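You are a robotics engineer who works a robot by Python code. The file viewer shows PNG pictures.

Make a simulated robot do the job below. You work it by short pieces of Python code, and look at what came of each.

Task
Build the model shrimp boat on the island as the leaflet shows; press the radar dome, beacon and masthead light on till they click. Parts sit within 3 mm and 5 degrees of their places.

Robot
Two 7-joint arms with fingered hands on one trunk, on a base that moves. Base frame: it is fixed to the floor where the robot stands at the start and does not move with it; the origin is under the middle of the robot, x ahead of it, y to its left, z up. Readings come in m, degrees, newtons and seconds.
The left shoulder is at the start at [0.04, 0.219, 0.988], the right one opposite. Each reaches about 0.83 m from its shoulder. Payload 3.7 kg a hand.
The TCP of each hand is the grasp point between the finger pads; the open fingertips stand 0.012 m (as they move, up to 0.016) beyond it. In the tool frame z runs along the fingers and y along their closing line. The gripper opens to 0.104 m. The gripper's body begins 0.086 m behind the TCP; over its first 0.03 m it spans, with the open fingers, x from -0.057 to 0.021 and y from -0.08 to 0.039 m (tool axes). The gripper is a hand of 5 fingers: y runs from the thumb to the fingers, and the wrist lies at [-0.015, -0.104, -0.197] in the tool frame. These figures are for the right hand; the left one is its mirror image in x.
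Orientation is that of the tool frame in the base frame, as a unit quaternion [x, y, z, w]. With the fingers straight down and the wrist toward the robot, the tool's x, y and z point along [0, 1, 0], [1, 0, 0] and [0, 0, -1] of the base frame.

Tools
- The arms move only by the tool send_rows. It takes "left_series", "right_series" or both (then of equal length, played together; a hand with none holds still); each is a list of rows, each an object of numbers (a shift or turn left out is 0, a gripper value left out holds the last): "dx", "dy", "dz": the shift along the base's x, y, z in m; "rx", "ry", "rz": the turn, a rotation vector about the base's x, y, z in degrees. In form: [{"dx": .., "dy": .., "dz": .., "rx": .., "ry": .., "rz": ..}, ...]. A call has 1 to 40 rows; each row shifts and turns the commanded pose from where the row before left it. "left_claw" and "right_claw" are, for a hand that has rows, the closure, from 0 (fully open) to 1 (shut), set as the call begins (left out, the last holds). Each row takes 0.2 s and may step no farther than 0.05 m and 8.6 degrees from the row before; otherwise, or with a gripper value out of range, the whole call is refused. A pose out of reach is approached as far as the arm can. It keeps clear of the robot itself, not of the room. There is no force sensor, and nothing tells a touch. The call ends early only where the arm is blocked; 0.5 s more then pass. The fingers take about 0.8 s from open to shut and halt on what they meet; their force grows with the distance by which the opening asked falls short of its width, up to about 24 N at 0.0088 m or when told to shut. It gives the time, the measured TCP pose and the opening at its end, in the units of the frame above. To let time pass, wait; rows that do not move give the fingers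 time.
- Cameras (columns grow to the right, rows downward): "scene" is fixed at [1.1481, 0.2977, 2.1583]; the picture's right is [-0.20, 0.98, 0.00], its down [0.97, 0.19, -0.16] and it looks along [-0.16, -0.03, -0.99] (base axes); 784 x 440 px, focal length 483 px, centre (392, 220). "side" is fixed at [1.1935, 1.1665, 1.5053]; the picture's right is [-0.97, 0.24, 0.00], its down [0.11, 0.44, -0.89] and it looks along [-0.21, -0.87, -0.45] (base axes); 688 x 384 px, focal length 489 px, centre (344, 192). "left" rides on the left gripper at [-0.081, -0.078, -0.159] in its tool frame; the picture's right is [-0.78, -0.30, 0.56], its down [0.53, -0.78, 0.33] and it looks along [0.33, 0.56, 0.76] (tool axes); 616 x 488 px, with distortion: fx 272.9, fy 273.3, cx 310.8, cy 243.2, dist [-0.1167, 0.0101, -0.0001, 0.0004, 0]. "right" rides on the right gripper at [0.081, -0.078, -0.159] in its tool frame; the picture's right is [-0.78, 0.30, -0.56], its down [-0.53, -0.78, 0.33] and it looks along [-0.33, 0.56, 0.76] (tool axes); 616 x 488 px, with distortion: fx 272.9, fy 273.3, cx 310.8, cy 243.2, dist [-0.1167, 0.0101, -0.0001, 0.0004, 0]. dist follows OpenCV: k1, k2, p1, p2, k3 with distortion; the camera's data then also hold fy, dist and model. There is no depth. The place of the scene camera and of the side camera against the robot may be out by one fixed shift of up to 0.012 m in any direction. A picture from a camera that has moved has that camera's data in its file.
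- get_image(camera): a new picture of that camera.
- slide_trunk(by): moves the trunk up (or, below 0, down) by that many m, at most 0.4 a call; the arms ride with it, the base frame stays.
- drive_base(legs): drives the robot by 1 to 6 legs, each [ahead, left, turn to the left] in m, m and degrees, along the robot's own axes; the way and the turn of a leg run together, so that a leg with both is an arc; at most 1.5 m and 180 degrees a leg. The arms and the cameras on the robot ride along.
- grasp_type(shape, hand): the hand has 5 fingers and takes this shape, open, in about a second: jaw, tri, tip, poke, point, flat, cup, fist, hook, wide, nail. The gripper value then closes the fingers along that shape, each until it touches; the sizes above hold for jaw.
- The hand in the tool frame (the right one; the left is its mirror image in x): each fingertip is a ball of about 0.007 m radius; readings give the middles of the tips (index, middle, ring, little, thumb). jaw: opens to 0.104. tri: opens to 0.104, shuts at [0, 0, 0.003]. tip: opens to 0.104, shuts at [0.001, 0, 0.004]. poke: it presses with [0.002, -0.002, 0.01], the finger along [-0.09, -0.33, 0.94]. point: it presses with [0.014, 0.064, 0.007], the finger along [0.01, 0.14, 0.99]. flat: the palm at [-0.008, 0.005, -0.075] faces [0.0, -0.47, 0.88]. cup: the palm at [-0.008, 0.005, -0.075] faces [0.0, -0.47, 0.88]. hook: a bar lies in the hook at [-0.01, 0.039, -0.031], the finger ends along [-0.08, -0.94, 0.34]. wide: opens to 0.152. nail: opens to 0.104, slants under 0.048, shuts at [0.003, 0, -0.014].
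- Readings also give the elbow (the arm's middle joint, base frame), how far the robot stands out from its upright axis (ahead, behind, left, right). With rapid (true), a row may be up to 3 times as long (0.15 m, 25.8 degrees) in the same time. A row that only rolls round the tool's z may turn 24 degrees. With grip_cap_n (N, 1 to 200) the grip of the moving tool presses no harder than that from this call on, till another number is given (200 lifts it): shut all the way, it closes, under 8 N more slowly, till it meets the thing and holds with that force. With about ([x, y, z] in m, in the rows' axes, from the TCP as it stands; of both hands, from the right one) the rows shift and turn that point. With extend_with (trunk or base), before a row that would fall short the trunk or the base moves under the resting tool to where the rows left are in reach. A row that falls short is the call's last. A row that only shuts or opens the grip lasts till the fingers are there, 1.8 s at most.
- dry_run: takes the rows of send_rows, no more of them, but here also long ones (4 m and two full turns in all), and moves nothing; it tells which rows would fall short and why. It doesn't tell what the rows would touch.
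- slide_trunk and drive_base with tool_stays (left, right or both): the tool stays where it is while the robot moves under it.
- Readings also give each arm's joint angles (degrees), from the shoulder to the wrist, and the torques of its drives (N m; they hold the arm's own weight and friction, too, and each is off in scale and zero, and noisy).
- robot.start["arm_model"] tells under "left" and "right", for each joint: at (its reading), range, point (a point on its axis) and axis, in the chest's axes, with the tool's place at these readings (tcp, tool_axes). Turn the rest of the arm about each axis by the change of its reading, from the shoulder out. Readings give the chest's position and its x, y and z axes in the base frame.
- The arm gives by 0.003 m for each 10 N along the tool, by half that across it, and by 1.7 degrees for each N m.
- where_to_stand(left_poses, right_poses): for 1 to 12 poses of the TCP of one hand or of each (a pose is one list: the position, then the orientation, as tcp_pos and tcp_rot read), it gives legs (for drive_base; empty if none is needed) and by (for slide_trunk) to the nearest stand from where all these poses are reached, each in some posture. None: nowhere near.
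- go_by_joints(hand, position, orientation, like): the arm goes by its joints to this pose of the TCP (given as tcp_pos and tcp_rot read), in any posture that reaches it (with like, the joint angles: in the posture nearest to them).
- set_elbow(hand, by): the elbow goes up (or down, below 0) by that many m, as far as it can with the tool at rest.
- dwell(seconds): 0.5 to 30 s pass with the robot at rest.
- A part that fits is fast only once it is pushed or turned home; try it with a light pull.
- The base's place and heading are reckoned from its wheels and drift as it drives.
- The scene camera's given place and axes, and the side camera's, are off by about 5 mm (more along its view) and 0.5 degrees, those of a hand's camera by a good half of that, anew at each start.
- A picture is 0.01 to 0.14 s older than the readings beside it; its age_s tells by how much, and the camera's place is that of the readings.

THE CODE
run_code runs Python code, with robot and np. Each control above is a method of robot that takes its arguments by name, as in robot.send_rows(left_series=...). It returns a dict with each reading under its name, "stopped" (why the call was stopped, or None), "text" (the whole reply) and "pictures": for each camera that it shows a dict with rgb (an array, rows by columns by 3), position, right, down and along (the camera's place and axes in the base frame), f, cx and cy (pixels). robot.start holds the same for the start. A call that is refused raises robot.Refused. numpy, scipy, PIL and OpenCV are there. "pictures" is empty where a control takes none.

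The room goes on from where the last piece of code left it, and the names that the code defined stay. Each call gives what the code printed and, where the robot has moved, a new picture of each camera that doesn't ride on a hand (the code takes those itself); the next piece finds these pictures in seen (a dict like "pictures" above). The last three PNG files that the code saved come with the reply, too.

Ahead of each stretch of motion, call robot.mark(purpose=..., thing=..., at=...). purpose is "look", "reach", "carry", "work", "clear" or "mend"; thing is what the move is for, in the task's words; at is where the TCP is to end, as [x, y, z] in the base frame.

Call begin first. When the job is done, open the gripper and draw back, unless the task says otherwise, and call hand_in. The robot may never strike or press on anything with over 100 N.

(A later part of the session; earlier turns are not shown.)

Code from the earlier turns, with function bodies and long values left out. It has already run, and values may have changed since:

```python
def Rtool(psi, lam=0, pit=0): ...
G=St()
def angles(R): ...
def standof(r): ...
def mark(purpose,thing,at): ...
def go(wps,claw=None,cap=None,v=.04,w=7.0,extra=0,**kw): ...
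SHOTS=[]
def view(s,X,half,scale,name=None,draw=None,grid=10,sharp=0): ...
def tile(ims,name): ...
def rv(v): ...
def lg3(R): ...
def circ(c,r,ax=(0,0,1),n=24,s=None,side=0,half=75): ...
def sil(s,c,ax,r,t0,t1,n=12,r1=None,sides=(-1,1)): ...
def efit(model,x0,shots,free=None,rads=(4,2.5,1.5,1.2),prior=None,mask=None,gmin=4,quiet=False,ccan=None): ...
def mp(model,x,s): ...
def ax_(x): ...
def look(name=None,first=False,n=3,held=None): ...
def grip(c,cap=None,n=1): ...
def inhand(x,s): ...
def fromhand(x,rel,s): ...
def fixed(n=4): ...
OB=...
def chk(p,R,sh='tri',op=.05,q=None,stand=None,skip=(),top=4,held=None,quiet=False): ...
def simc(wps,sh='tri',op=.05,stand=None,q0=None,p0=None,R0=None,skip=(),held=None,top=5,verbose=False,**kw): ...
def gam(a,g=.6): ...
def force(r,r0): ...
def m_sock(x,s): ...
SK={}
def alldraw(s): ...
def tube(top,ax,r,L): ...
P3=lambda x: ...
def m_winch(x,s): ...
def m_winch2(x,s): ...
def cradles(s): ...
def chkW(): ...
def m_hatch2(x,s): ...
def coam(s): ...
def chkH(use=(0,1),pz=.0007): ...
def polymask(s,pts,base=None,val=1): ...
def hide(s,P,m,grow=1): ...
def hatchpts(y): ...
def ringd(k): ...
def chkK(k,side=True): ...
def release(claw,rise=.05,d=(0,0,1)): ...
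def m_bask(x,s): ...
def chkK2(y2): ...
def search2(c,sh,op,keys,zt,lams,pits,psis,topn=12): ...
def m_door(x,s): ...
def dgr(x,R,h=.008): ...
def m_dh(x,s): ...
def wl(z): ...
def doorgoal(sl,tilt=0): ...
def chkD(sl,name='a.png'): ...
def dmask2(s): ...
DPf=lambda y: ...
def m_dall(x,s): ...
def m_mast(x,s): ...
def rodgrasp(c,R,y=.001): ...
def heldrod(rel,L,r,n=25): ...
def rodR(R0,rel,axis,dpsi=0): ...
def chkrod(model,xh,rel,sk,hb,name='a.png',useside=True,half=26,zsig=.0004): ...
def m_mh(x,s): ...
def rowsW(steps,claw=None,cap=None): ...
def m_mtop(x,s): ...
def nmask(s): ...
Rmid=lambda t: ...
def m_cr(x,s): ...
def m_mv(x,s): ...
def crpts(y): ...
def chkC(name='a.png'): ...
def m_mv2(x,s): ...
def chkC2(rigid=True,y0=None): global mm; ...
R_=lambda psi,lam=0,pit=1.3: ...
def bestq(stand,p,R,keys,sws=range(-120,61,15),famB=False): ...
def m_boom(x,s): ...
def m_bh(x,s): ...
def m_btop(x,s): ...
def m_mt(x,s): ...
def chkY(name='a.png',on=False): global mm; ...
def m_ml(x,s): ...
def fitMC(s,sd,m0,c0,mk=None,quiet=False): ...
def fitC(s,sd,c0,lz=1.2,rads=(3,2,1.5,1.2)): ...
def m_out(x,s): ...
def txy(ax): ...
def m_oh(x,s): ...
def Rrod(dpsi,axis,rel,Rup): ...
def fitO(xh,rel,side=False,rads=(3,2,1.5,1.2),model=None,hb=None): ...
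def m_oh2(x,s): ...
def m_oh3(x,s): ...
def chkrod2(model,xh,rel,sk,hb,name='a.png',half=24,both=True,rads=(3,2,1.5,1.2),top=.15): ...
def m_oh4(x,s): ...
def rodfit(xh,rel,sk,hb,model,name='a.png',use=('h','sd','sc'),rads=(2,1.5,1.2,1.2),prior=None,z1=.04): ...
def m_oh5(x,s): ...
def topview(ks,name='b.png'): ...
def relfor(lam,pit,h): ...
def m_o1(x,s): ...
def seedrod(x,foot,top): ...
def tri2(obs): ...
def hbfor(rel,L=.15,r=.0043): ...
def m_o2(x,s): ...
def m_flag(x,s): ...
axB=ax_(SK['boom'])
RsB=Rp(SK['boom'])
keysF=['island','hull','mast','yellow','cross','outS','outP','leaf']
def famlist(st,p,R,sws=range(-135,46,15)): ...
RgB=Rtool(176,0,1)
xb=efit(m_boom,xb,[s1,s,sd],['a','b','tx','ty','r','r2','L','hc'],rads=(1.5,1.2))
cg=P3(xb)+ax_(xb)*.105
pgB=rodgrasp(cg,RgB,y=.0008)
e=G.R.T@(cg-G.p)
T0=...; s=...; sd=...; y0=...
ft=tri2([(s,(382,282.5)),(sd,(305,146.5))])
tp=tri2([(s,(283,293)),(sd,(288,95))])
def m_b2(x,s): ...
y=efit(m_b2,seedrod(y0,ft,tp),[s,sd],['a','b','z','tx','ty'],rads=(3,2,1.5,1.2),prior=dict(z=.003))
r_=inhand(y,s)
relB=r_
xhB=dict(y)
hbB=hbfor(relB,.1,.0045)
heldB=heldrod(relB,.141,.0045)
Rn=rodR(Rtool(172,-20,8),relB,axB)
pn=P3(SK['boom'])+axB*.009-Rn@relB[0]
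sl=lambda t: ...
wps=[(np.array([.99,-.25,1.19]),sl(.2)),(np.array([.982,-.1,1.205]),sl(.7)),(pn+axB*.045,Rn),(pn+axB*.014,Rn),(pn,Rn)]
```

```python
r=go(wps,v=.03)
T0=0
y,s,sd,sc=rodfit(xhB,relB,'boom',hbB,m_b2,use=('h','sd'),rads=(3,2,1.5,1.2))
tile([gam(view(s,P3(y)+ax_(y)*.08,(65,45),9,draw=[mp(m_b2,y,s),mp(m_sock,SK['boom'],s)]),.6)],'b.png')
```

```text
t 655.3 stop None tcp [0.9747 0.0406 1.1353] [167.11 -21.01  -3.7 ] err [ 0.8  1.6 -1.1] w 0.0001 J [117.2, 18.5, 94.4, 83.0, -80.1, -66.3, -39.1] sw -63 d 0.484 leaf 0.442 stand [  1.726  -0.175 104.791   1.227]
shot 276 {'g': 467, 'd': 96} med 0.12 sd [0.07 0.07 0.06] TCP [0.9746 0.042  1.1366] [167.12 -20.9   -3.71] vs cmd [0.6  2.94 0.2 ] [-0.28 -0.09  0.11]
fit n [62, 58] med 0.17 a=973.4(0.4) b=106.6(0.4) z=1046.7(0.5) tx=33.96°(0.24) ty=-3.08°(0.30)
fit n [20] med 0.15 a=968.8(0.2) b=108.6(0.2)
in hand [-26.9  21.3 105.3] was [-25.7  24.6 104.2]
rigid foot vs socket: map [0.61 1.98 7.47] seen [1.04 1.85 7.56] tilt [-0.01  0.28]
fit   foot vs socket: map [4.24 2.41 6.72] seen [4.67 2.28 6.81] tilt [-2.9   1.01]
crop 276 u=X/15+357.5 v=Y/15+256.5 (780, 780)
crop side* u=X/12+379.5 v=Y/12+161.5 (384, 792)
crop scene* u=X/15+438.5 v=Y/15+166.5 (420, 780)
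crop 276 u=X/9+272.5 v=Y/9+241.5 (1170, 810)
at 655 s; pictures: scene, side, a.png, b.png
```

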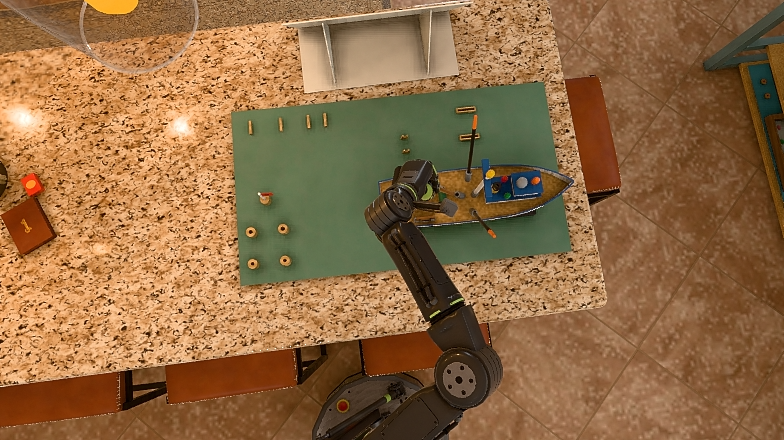

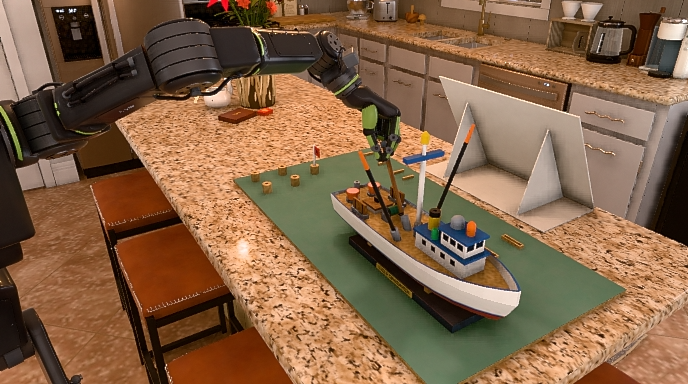

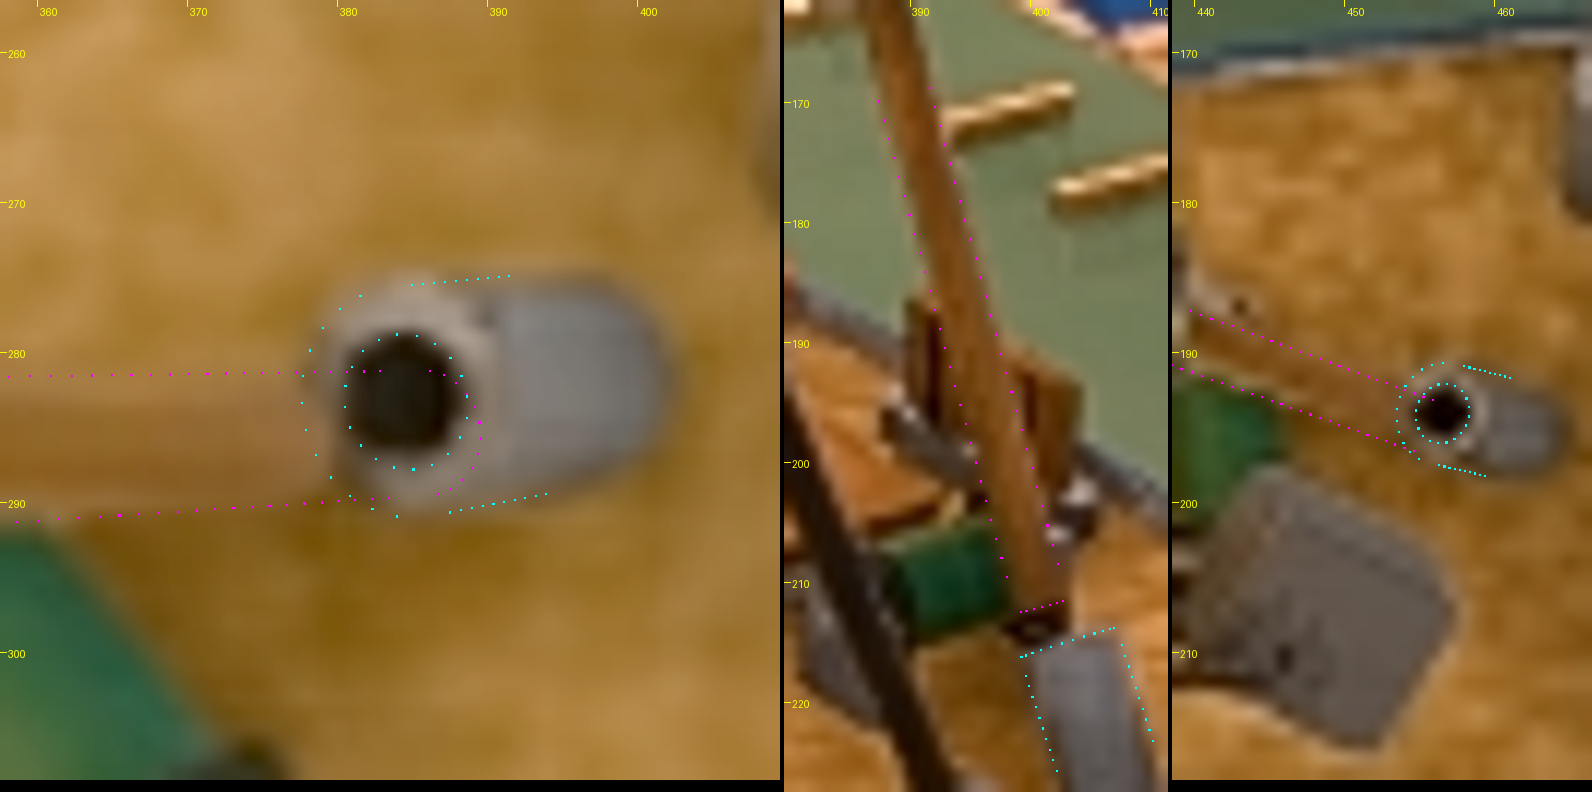

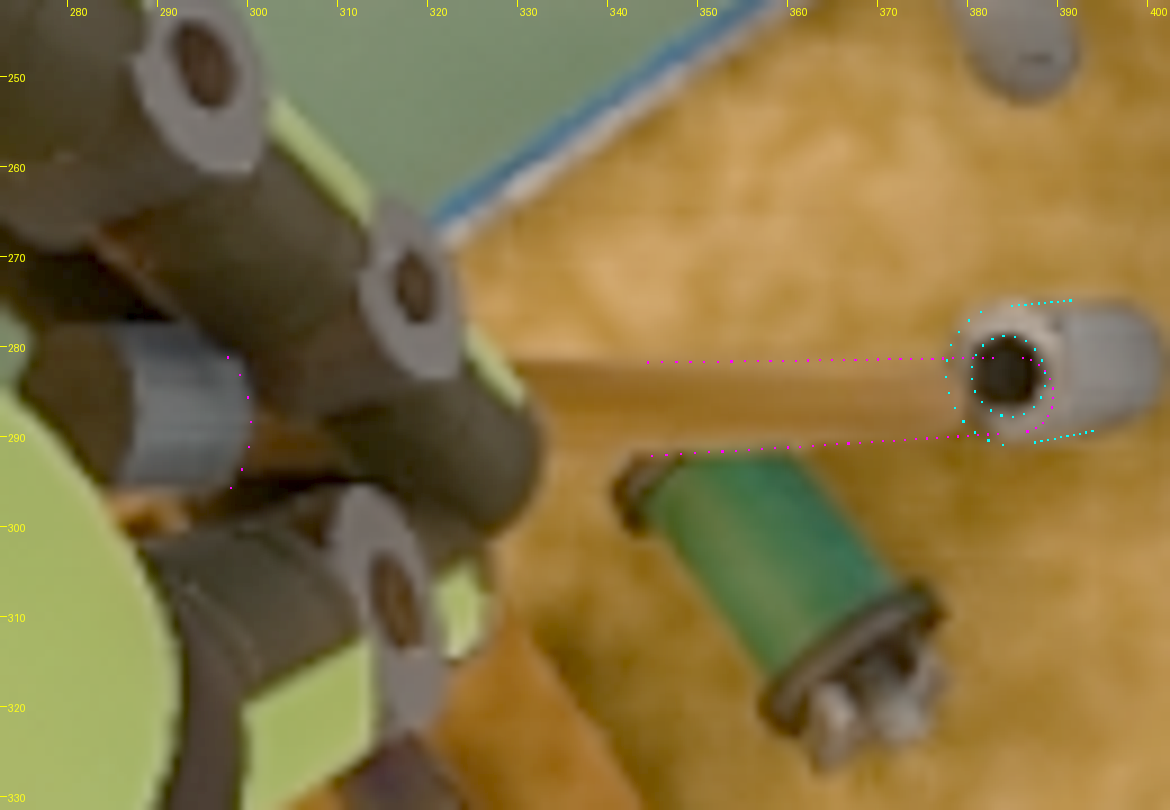

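```python
print(G.last['left_fingertips'])
x=dict(y);ft=tri2([(s,(376.3,285.6)),(sd,(400.6,211.5))]);gp=P3(y)+ax_(y)*.125;print(ft)
y2=efit(m_b2,seedrod(x,ft,gp),[s,sd],['a','b','z','tx','ty'],rads=(2,1.5,1.2),prior=dict(z=.003))
r_=inhand(y2,s);print(r_[0],r_[1][:,2],r_[0]+r_[1][:,2]*.105,r_[0]+r_[1][:,2]*.135)
print('foot',np.round(RsB.T@(P3(y2)-P3(SK['boom']))*1e3,2),'tilt',np.round(np.degrees(RsB.T@ax_(y2))[:2],2))
tile([gam(view(s,P3(y2),(22,22),17),.8),gam(view(sd,P3(y2)+ax_(y2)*.02,(14,22),17),.9),gam(view(sc,P3(y2),(12,22),17),.9)],'a.png')
tile([gam(view(s,P3(y2)+ax_(y2)*.08,(60,25),8,draw=[mp(m_b2,y2,s),mp(m_boom,y2,s)]),.7),gam(view(sd,P3(y2)+ax_(y2)*.05,(14,35),11,draw=[mp(m_b2,y2,sd)]),.9),gam(view(sc,P3(y2),(14,22),12,draw=[mp(m_b2,y2,sc)]),.9)],'b.png')
```

```text
[[-0.0088, 0.0005, 0.0036], [0.0097, 0.0036, 0.0039], [0.0249, -0.0058, -0.0607], [0.0354, -0.0068, -0.0669], [0.0002, -0.0044, 0.0023]]
[0.9673 0.0993 1.043 ]
fit n [75, 58] med 0.16 a=967.0(0.2) b=99.1(0.2) z=1041.7(0.4) tx=30.26°(0.15) ty=-0.29°(0.14)
[-0.0171  0.0263  0.1065] [ 0.1549 -0.1635 -0.9743] [-0.0009  0.0091  0.0042] [ 0.0038  0.0042 -0.025 ]
foot [-2.23 -6.53  6.94] tilt [-0.27  4.73]
crop 276 u=X/17+353.5 v=Y/17+263.5 (748, 748)
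crop side* u=X/17+383.5 v=Y/17+178.5 (476, 748)
crop scene* u=X/17+439.5 v=Y/17+170.5 (408, 748)
crop 276 u=X/8+272.5 v=Y/8+261.5 (960, 400)
crop side* u=X/11+379.5 v=Y/11+150.5 (308, 770)
crop scene* u=X/12+437.5 v=Y/12+170.5 (336, 528)
at 655 s; pictures: a.png, b.png
```

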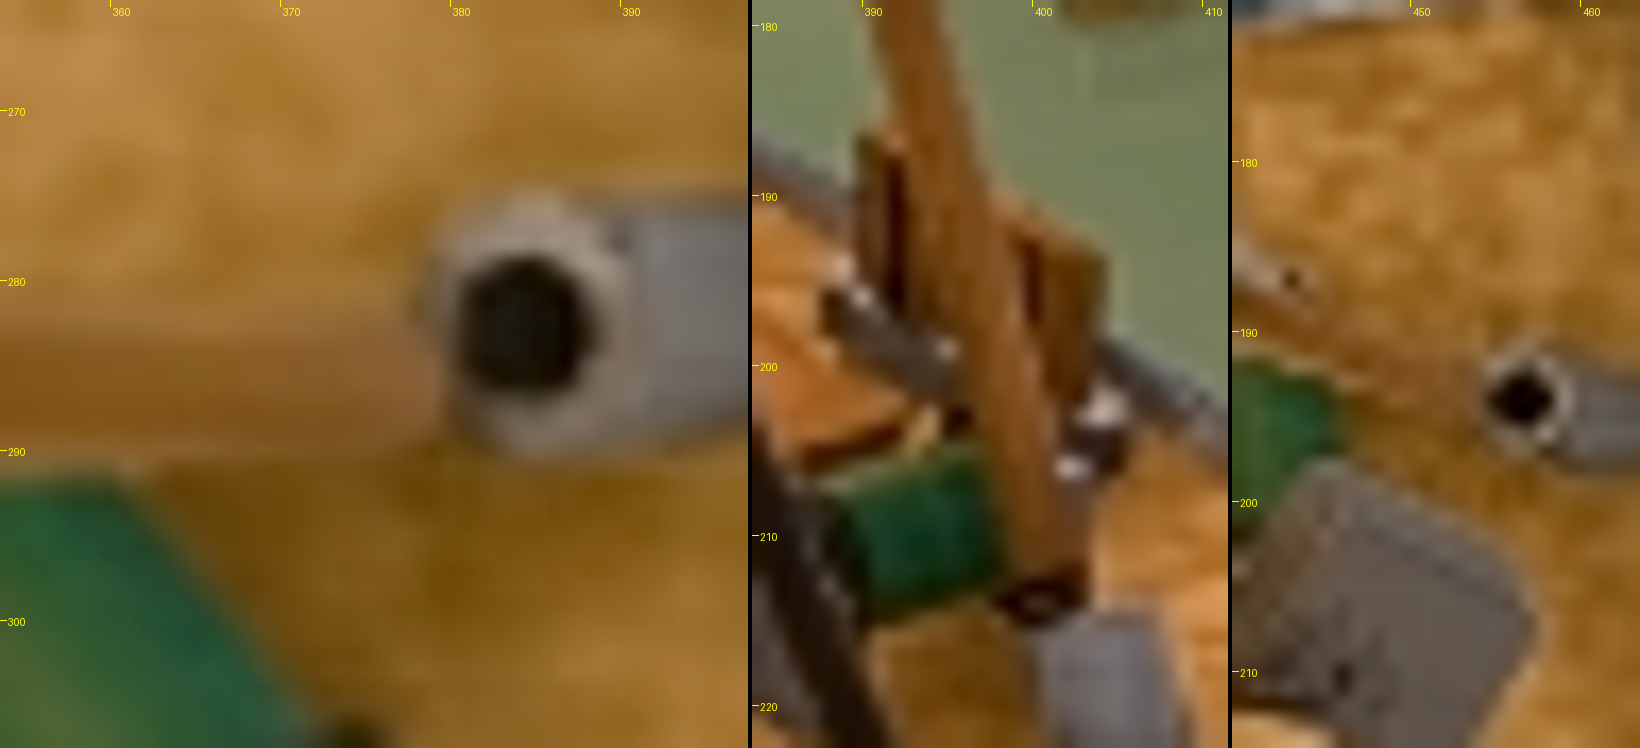

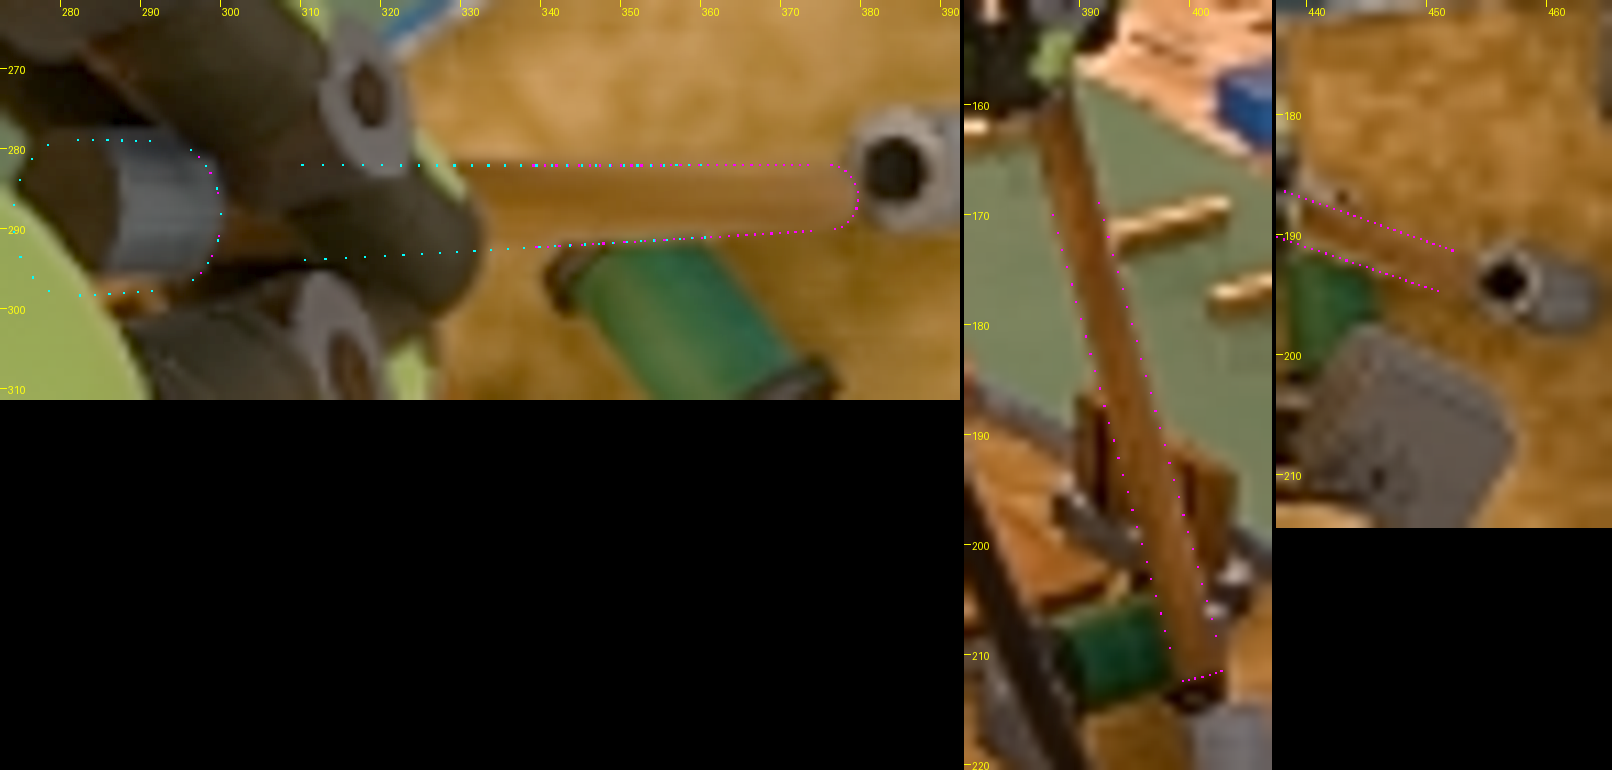

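```python
relB=r_;xhB=dict(y2);hbB=hbfor(relB,.1,.0045);heldB=heldrod(relB,.141,.0045)
Rn=rodR(G.R,relB,axB);pn=P3(SK['boom'])+axB*.0065-Rn@relB[0];print(pn-G.p)
r=go([(pn,Rn)],v=.004,w=1.5)
y,s,sd,sc=rodfit(xhB,relB,'boom',hbB,m_b2,use=('h','sd'),rads=(2,1.5,1.2));print(G.last['left_fingertips'])
tile([gam(view(s,P3(y),(22,22),17),.8),gam(view(s,P3(y)+ax_(y)*.08,(60,35),7,draw=[mp(m_b2,y,s),mp(m_boom,y,s)]),.7)],'b.png')
```

```text
[ 0.0028 -0.002  -0.0017]
t 656.9 stop None tcp [0.9755 0.0387 1.134 ] [166.99 -25.35  -2.18] err [-1.8 -1.3 -0.9] w 0.0001 J [118.8, 19.5, 96.0, 85.8, -76.1, -66.9, -43.0] sw -60 d 0.474 leaf 0.442 stand [  1.727  -0.175 104.78    1.227]
shot 277 {'g': 457, 'd': 79} med 0.10 sd [0.07 0.07 0.06] TCP [0.9766 0.0399 1.1353] [166.86 -25.29  -2.32] vs cmd [-0.77 -0.07  0.36] [-0.16  0.16 -0.17]
fit n [75, 58] med 0.15 a=968.3(0.2) b=104.3(0.2) z=1045.2(0.4) tx=34.51°(0.13) ty=-0.02°(0.13)
fit n [27] med 0.17 a=969.5(0.2) b=107.9(0.2)
in hand [-17.   26.3 106.5] was [-17.1  26.3 106.5]
rigid foot vs socket: map [-0.81 -0.12  6.84] seen [-1.11  0.35  6.51] tilt [0.03 0.16]
fit   foot vs socket: map [-0.87 -0.27  6.88] seen [-1.16  0.2   6.55] tilt [-0.02  0.49]
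crop 277 u=X/15+352.5 v=Y/15+259.5 (780, 780)
crop side* u=X/12+379.5 v=Y/12+161.5 (384, 792)
crop scene* u=X/15+438.5 v=Y/15+166.5 (420, 780)
[[-0.0088, 0.0005, 0.0036], [0.0097, 0.0036, 0.0039], [0.0249, -0.0058, -0.0607], [0.0354, -0.0068, -0.0669], [0.0002, -0.0044, 0.0023]]
crop 277 u=X/17+352.5 v=Y/17+263.5 (748, 748)
crop 277 u=X/7+273.5 v=Y/7+251.5 (840, 490)
at 657 s; pictures: scene, side, a.png, b.png
```

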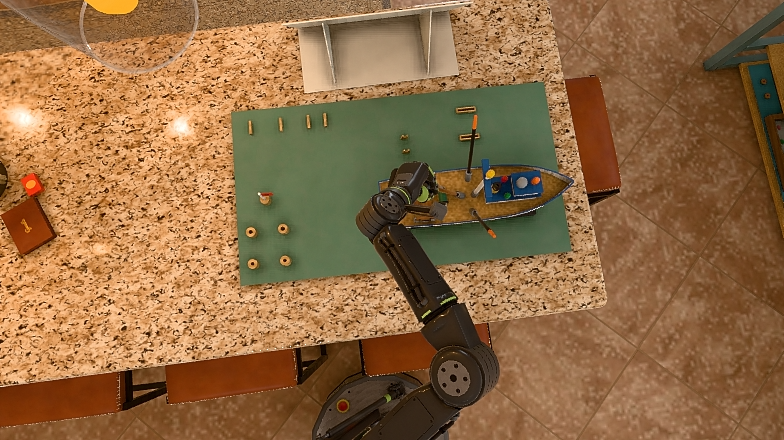

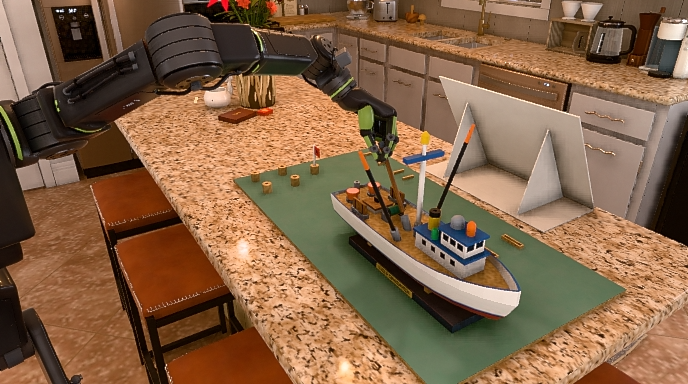

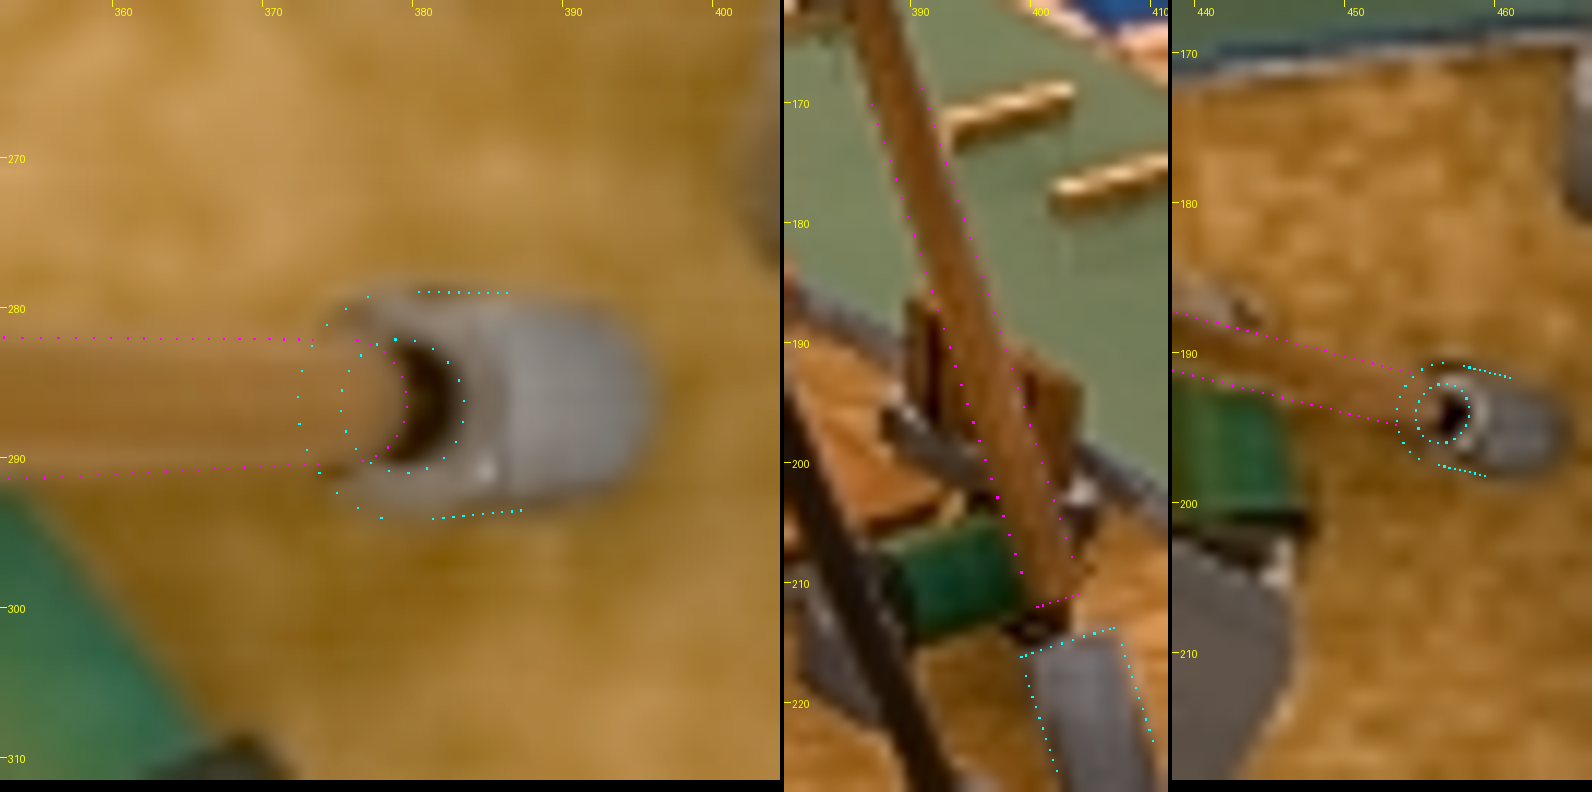

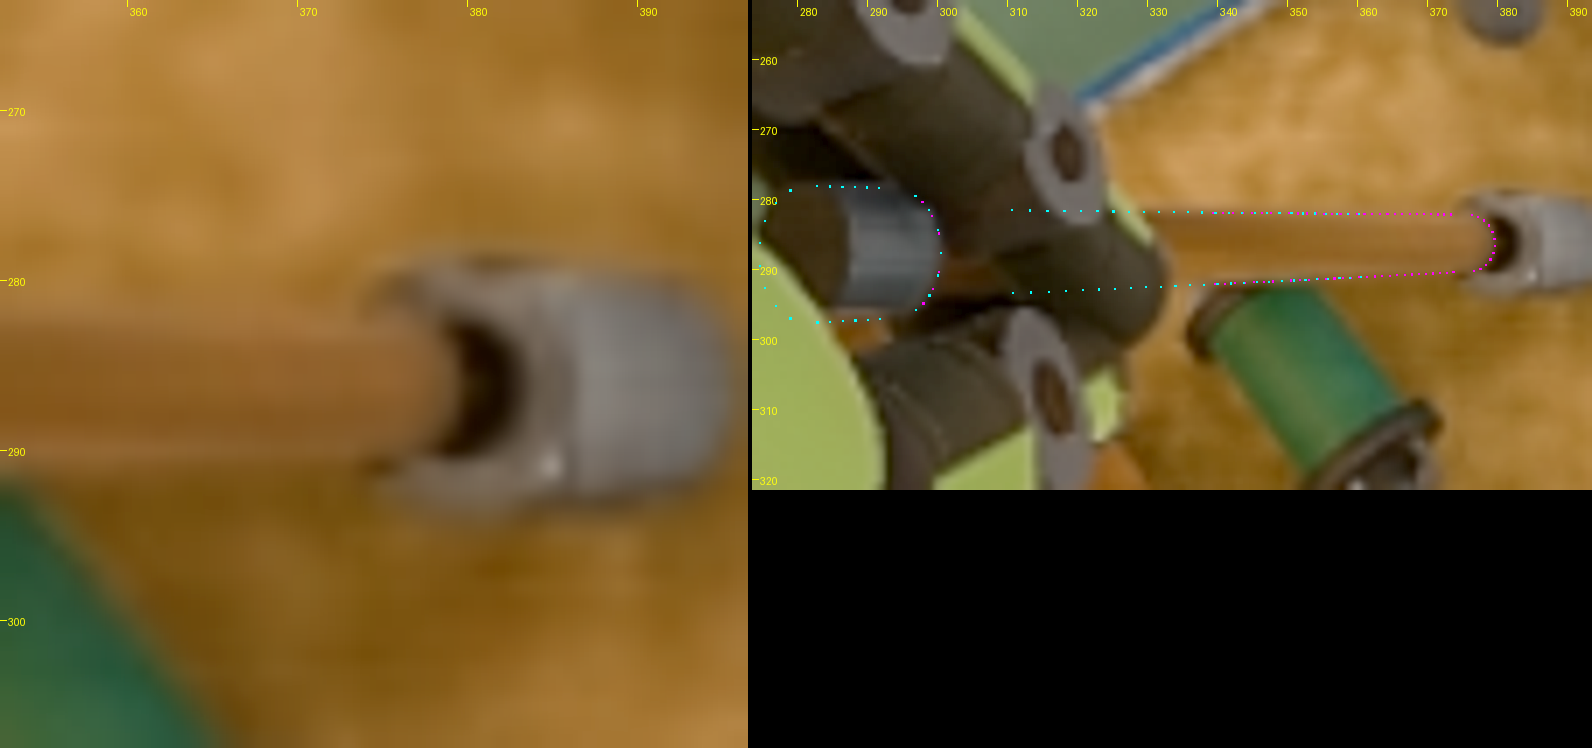

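```python
relB=inhand(y,s);xhB=dict(y)
d=RsB@np.array([.0008,.0000,-.0047])
r=rowsW([d*.4,d*.35,d*.25])
y,s,sd,sc=rodfit(xhB,relB,'boom',hbB,m_b2,use=('h','sd'),rads=(1.2,1.),prior=dict(a=.002,b=.002,z=.0005,tx=.02,ty=.02))
```

```text
t 657.8 stop None tcp [0.9775 0.041  1.1306] [166.95 -25.19  -2.18] err [ 0.1 -1.6 -0.8] w 0.0001 J [118.3, 19.1, 96.5, 86.2, -75.6, -66.5, -43.2] sw -60 d 0.473 leaf 0.443 stand [  1.727  -0.175 104.735   1.227]
shot 278 {'g': 475, 'd': 78} med 0.09 sd [0.07 0.07 0.06] TCP [0.9779 0.0429 1.1309] [166.84 -25.24  -2.34] vs cmd [ 0.54  0.35 -0.53] [-0.05 -0.01 -0.02]
fit n [75, 56] med 0.15 a=969.8(0.2) b=106.9(0.2) z=1041.5(0.5) tx=34.33°(0.13) ty=0.06°(0.14)
fit n [24] med 0.11 a=968.9(0.2) b=108.2(0.4)
in hand [-17.   26.1 105.8] was [-17.   26.3 106.5]
rigid foot vs socket: map [ 0.51 -0.38  1.54] seen [ 0.8  -0.18  1.4 ] tilt [-0.03  0.54]
fit   foot vs socket: map [ 0.63 -0.23  2.28] seen [ 0.92 -0.03  2.14] tilt [0.05 0.67]
crop 278 u=X/15+349.5 v=Y/15+258.5 (780, 780)
crop side* u=X/12+379.5 v=Y/12+161.5 (384, 792)
crop scene* u=X/15+438.5 v=Y/15+166.5 (420, 780)
at 658 s; pictures: scene, side, a.png
```

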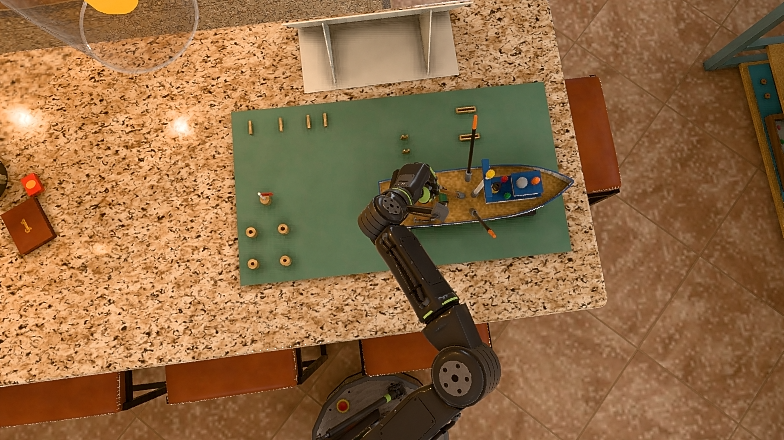

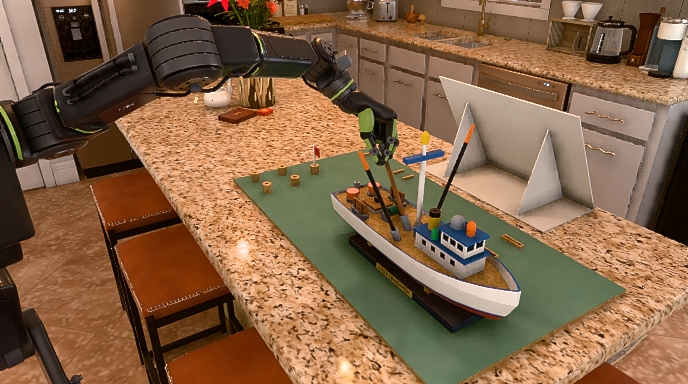

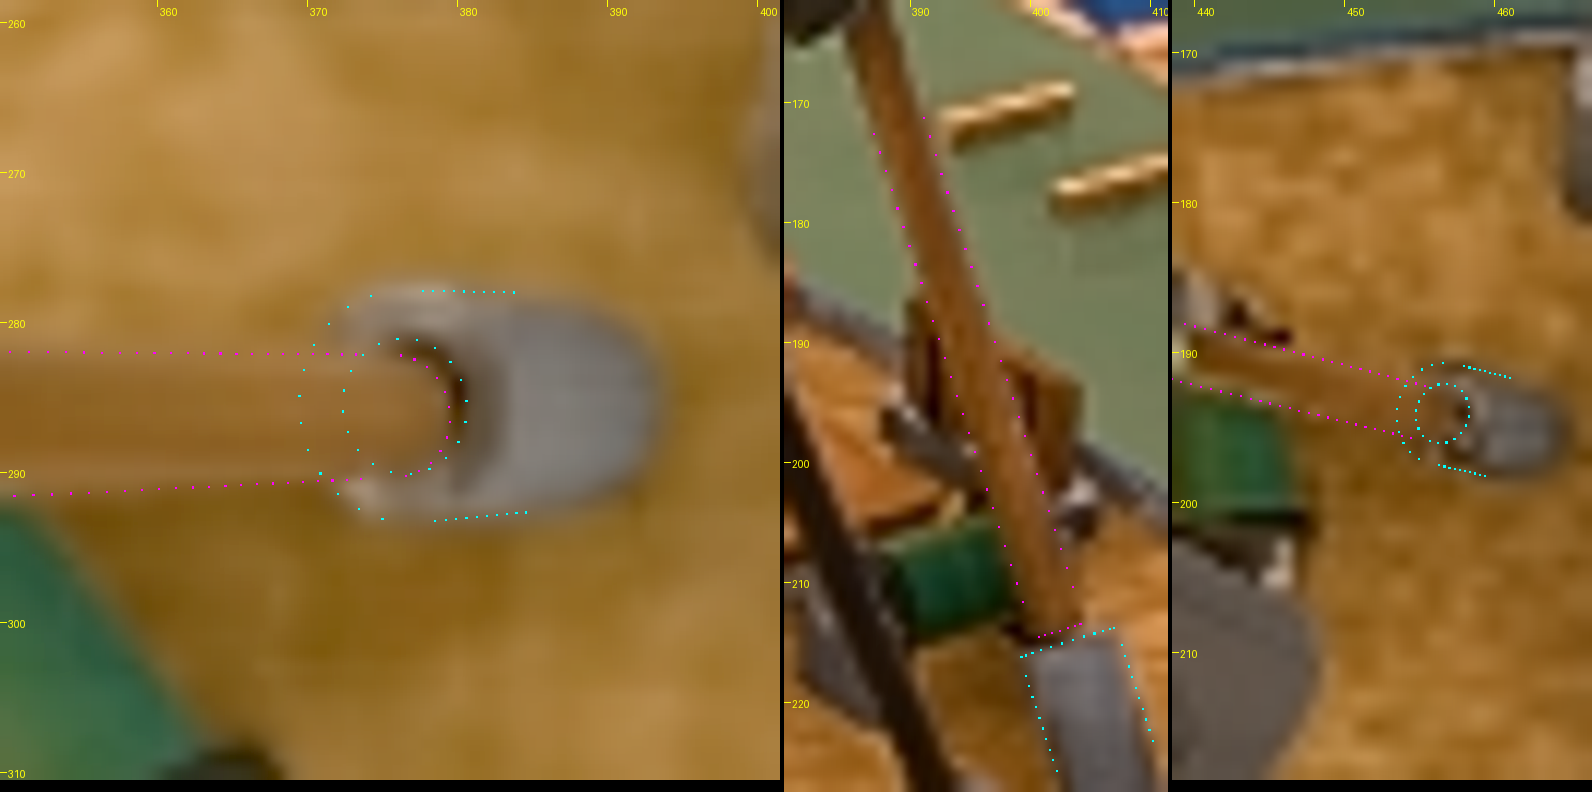

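```python
r0=G.last
r=rowsW([RsB@np.array([-.0007,.0002,-.0002])]+[-axB*.0008]*2+[-axB*.001]*5);print(force(r,r0))
T0=.006
y,s,sd,sc=rodfit(xhB,relB,'boom',hbB,m_b2,use=('h','sd'),rads=(2,1.5,1.2,1.),prior=dict(a=.003,b=.003,z=.003,tx=.02,ty=.02))
def capview(ks,name='b.png'):
    ims=[]
    for k in ks:
        q=SHOTS[k];yy=fromhand(xhB,relB,q);ims.append(gam(view(q,P3(yy)+ax_(yy)*.125,(36,26),10,draw=[mp(m_boom,yy,q)]),.6))
    tile(ims,name)
capview((s['id']-1,s['id']))
```

```text
t 659.9 stop None tcp [0.9768 0.0464 1.1263] [166.95 -25.19  -2.18] err [-0.4 -0.6  0.9] w 0.0001 J [117.6, 19.1, 97.1, 85.9, -75.0, -66.0, -43.1] sw -61 d 0.474 leaf 0.441 stand [  1.727  -0.175 104.732   1.227]
(array([-0.3, -0.7,  1. ]), np.float64(0.7))
shot 279 {'g': 466, 'd': 79} med 0.09 sd [0.07 0.07 0.06] TCP [0.9772 0.0471 1.1262] [166.87 -25.26  -2.32] vs cmd [-0.06  0.13  0.78] [0.03 0.01 0.03]
fit n [67, 52] med 0.17 a=968.2(1.0) b=111.2(1.5) z=1034.6(2.1) tx=34.62°(0.74) ty=0.05°(0.63)
fit n [23] med 0.30 a=968.8(0.4) b=108.2(0.5)
in hand [-15.9  27.  107.7] was [-17.   26.3 106.5]
rigid foot vs socket: map [-0.31  0.42 -4.69] seen [ 0.06  0.65 -4.86] tilt [-0.01  0.51]
fit   foot vs socket: map [-1.05 -0.73 -5.86] seen [-0.67 -0.5  -6.02] tilt [0.04 0.38]
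crop 279 u=X/15+346.5 v=Y/15+259.5 (780, 780)
crop side* u=X/12+379.5 v=Y/12+161.5 (384, 792)
crop scene* u=X/15+438.5 v=Y/15+166.5 (420, 780)
crop 278 u=X/10+260.5 v=Y/10+260.5 (720, 520)
crop 279 u=X/10+260.5 v=Y/10+260.5 (720, 520)
at 660 s; pictures: scene, side, a.png, b.png
```

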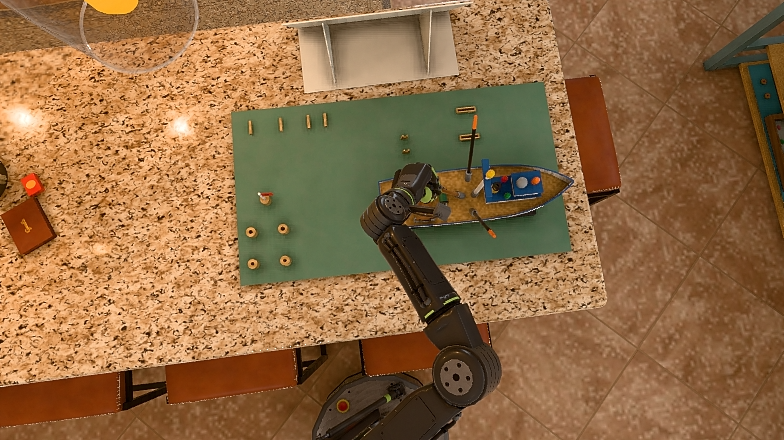

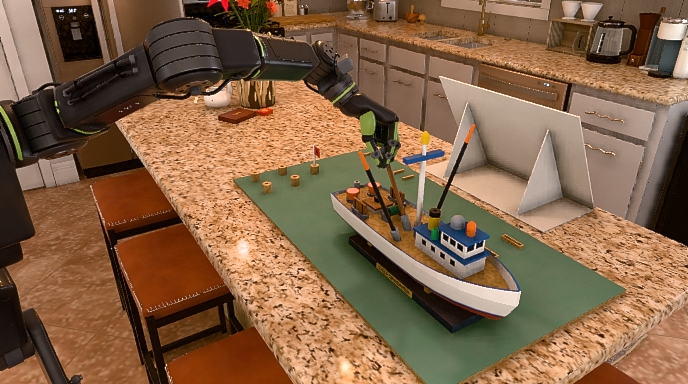

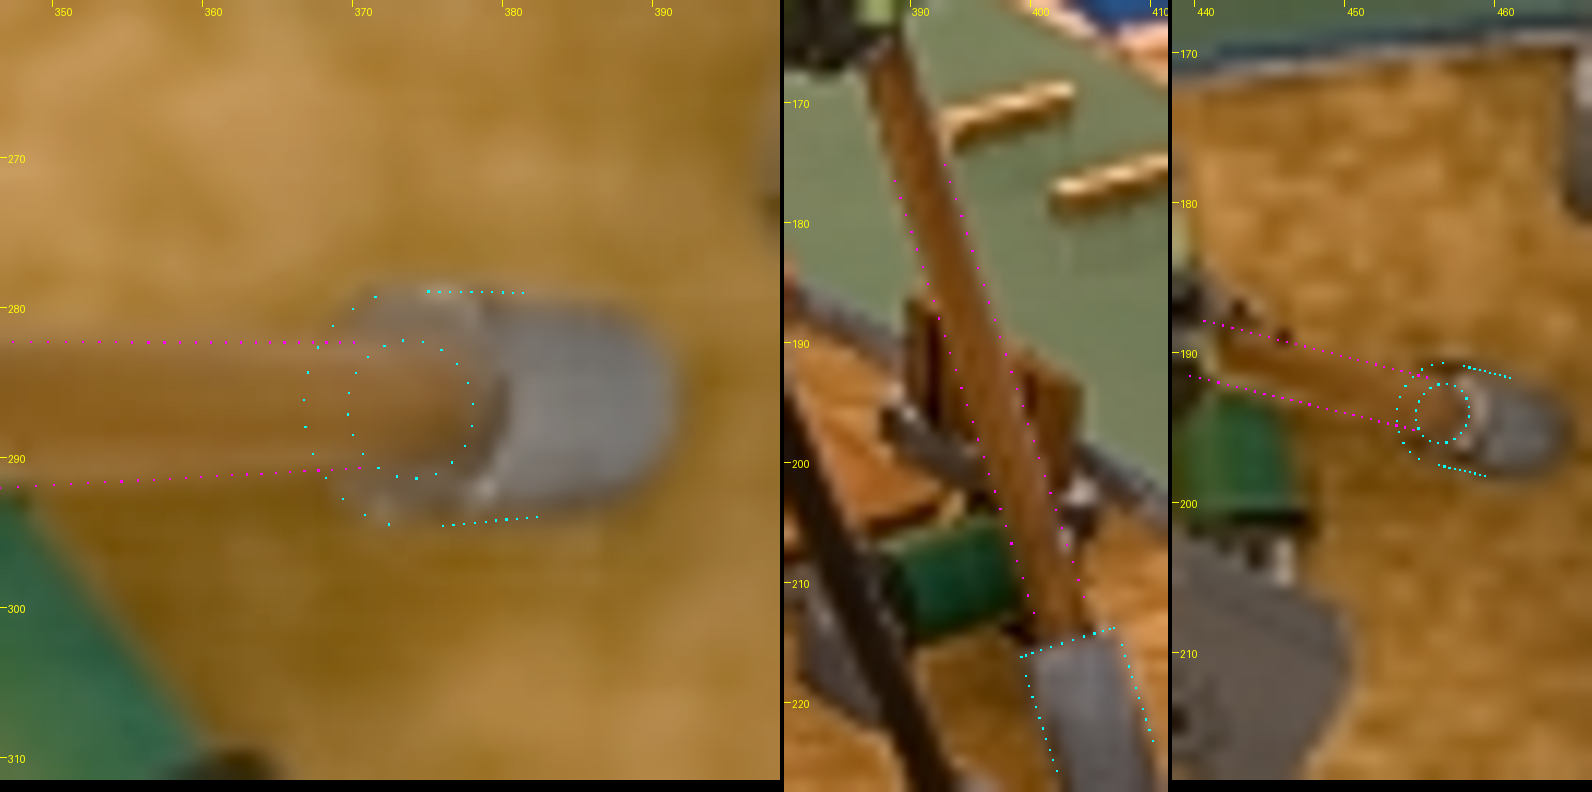

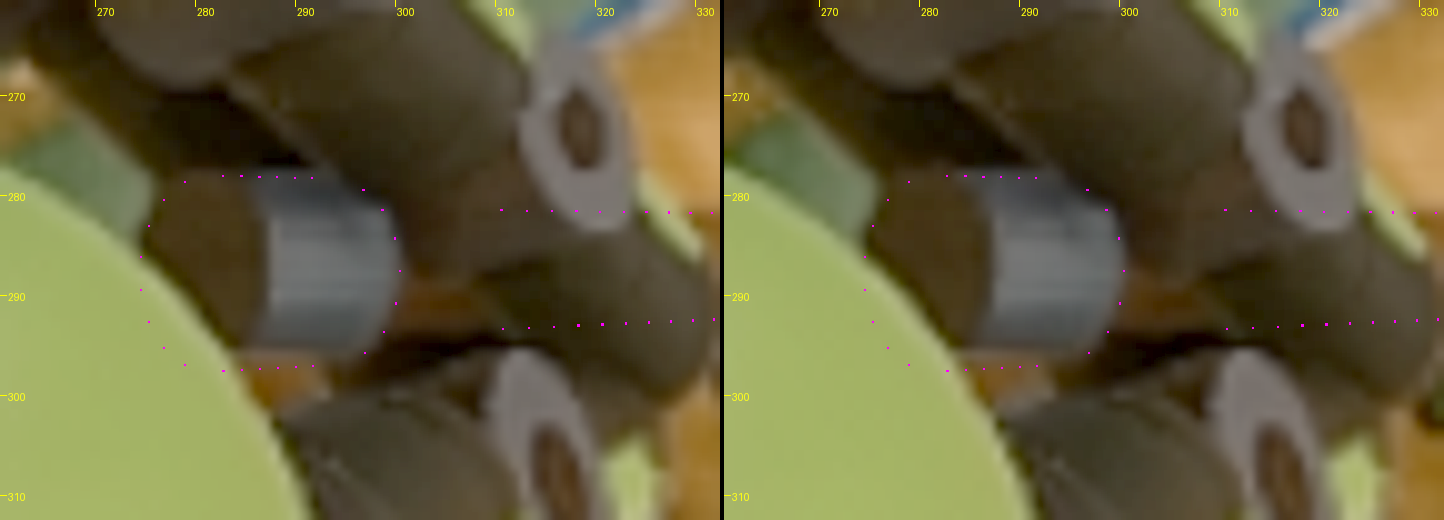

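```python
r0=G.last;mark('work','boom',G.p-axB*.0185)
r=rowsW([RsB@np.array([0,-.00015,-.002])]*4+[-axB*.002]*3+[-axB*.0015]*3);print(force(r,r0))
T0=.024
y,s,sd,sc=rodfit(xhB,relB,'boom',hbB,m_b2,use=('h','sd'),rads=(3,2,1.5,1.2,1.),prior=dict(a=.003,b=.003,z=.003,tx=.02,ty=.02))
capview((s['id']-1,s['id']))
```

```text
t 662.2 stop None tcp [0.9777 0.0552 1.1121] [166.95 -25.19  -2.18] err [ 0.6 -2.   1.4] w 0.0001 J [116.5, 19.0, 99.6, 85.7, -73.9, -63.9, -43.6] sw -60 d 0.475 leaf 0.438 stand [  1.727  -0.175 104.727   1.227]
(array([-1.4,  1.6, -3.7]), np.float64(-2.8))
shot 280 {'g': 430, 'd': 82} med 0.09 sd [0.07 0.07 0.05] TCP [0.9773 0.0562 1.1122] [166.86 -25.23  -2.26] vs cmd [ 0.17 -1.    1.48] [-0.02  0.07 -0.02]
fit n [66, 52] med 0.17 a=967.9(1.2) b=118.1(2.3) z=1020.7(2.1) tx=33.22°(1.16) ty=0.02°(1.01)
fit n [26] med 0.26 a=969.4(0.2) b=108.9(0.3)
in hand [-14.   26.8 106.6] was [-17.   26.3 106.5]
rigid foot vs socket: map [ -0.23  -0.18 -21.4 ] seen [ -0.4   -0.55 -21.14] tilt [0.04 0.53]
fit   foot vs socket: map [ -1.29  -3.   -21.14] seen [ -1.47  -3.36 -20.88] tilt [0.02 1.78]
crop 280 u=X/15+339.5 v=Y/15+259.5 (780, 780)
crop side* u=X/12+379.5 v=Y/12+161.5 (384, 792)
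crop scene* u=X/15+438.5 v=Y/15+166.5 (420, 780)
crop 279 u=X/10+260.5 v=Y/10+260.5 (720, 520)
crop 280 u=X/10+260.5 v=Y/10+260.5 (720, 520)
at 662 s; pictures: scene, side, a.png, b.png
```

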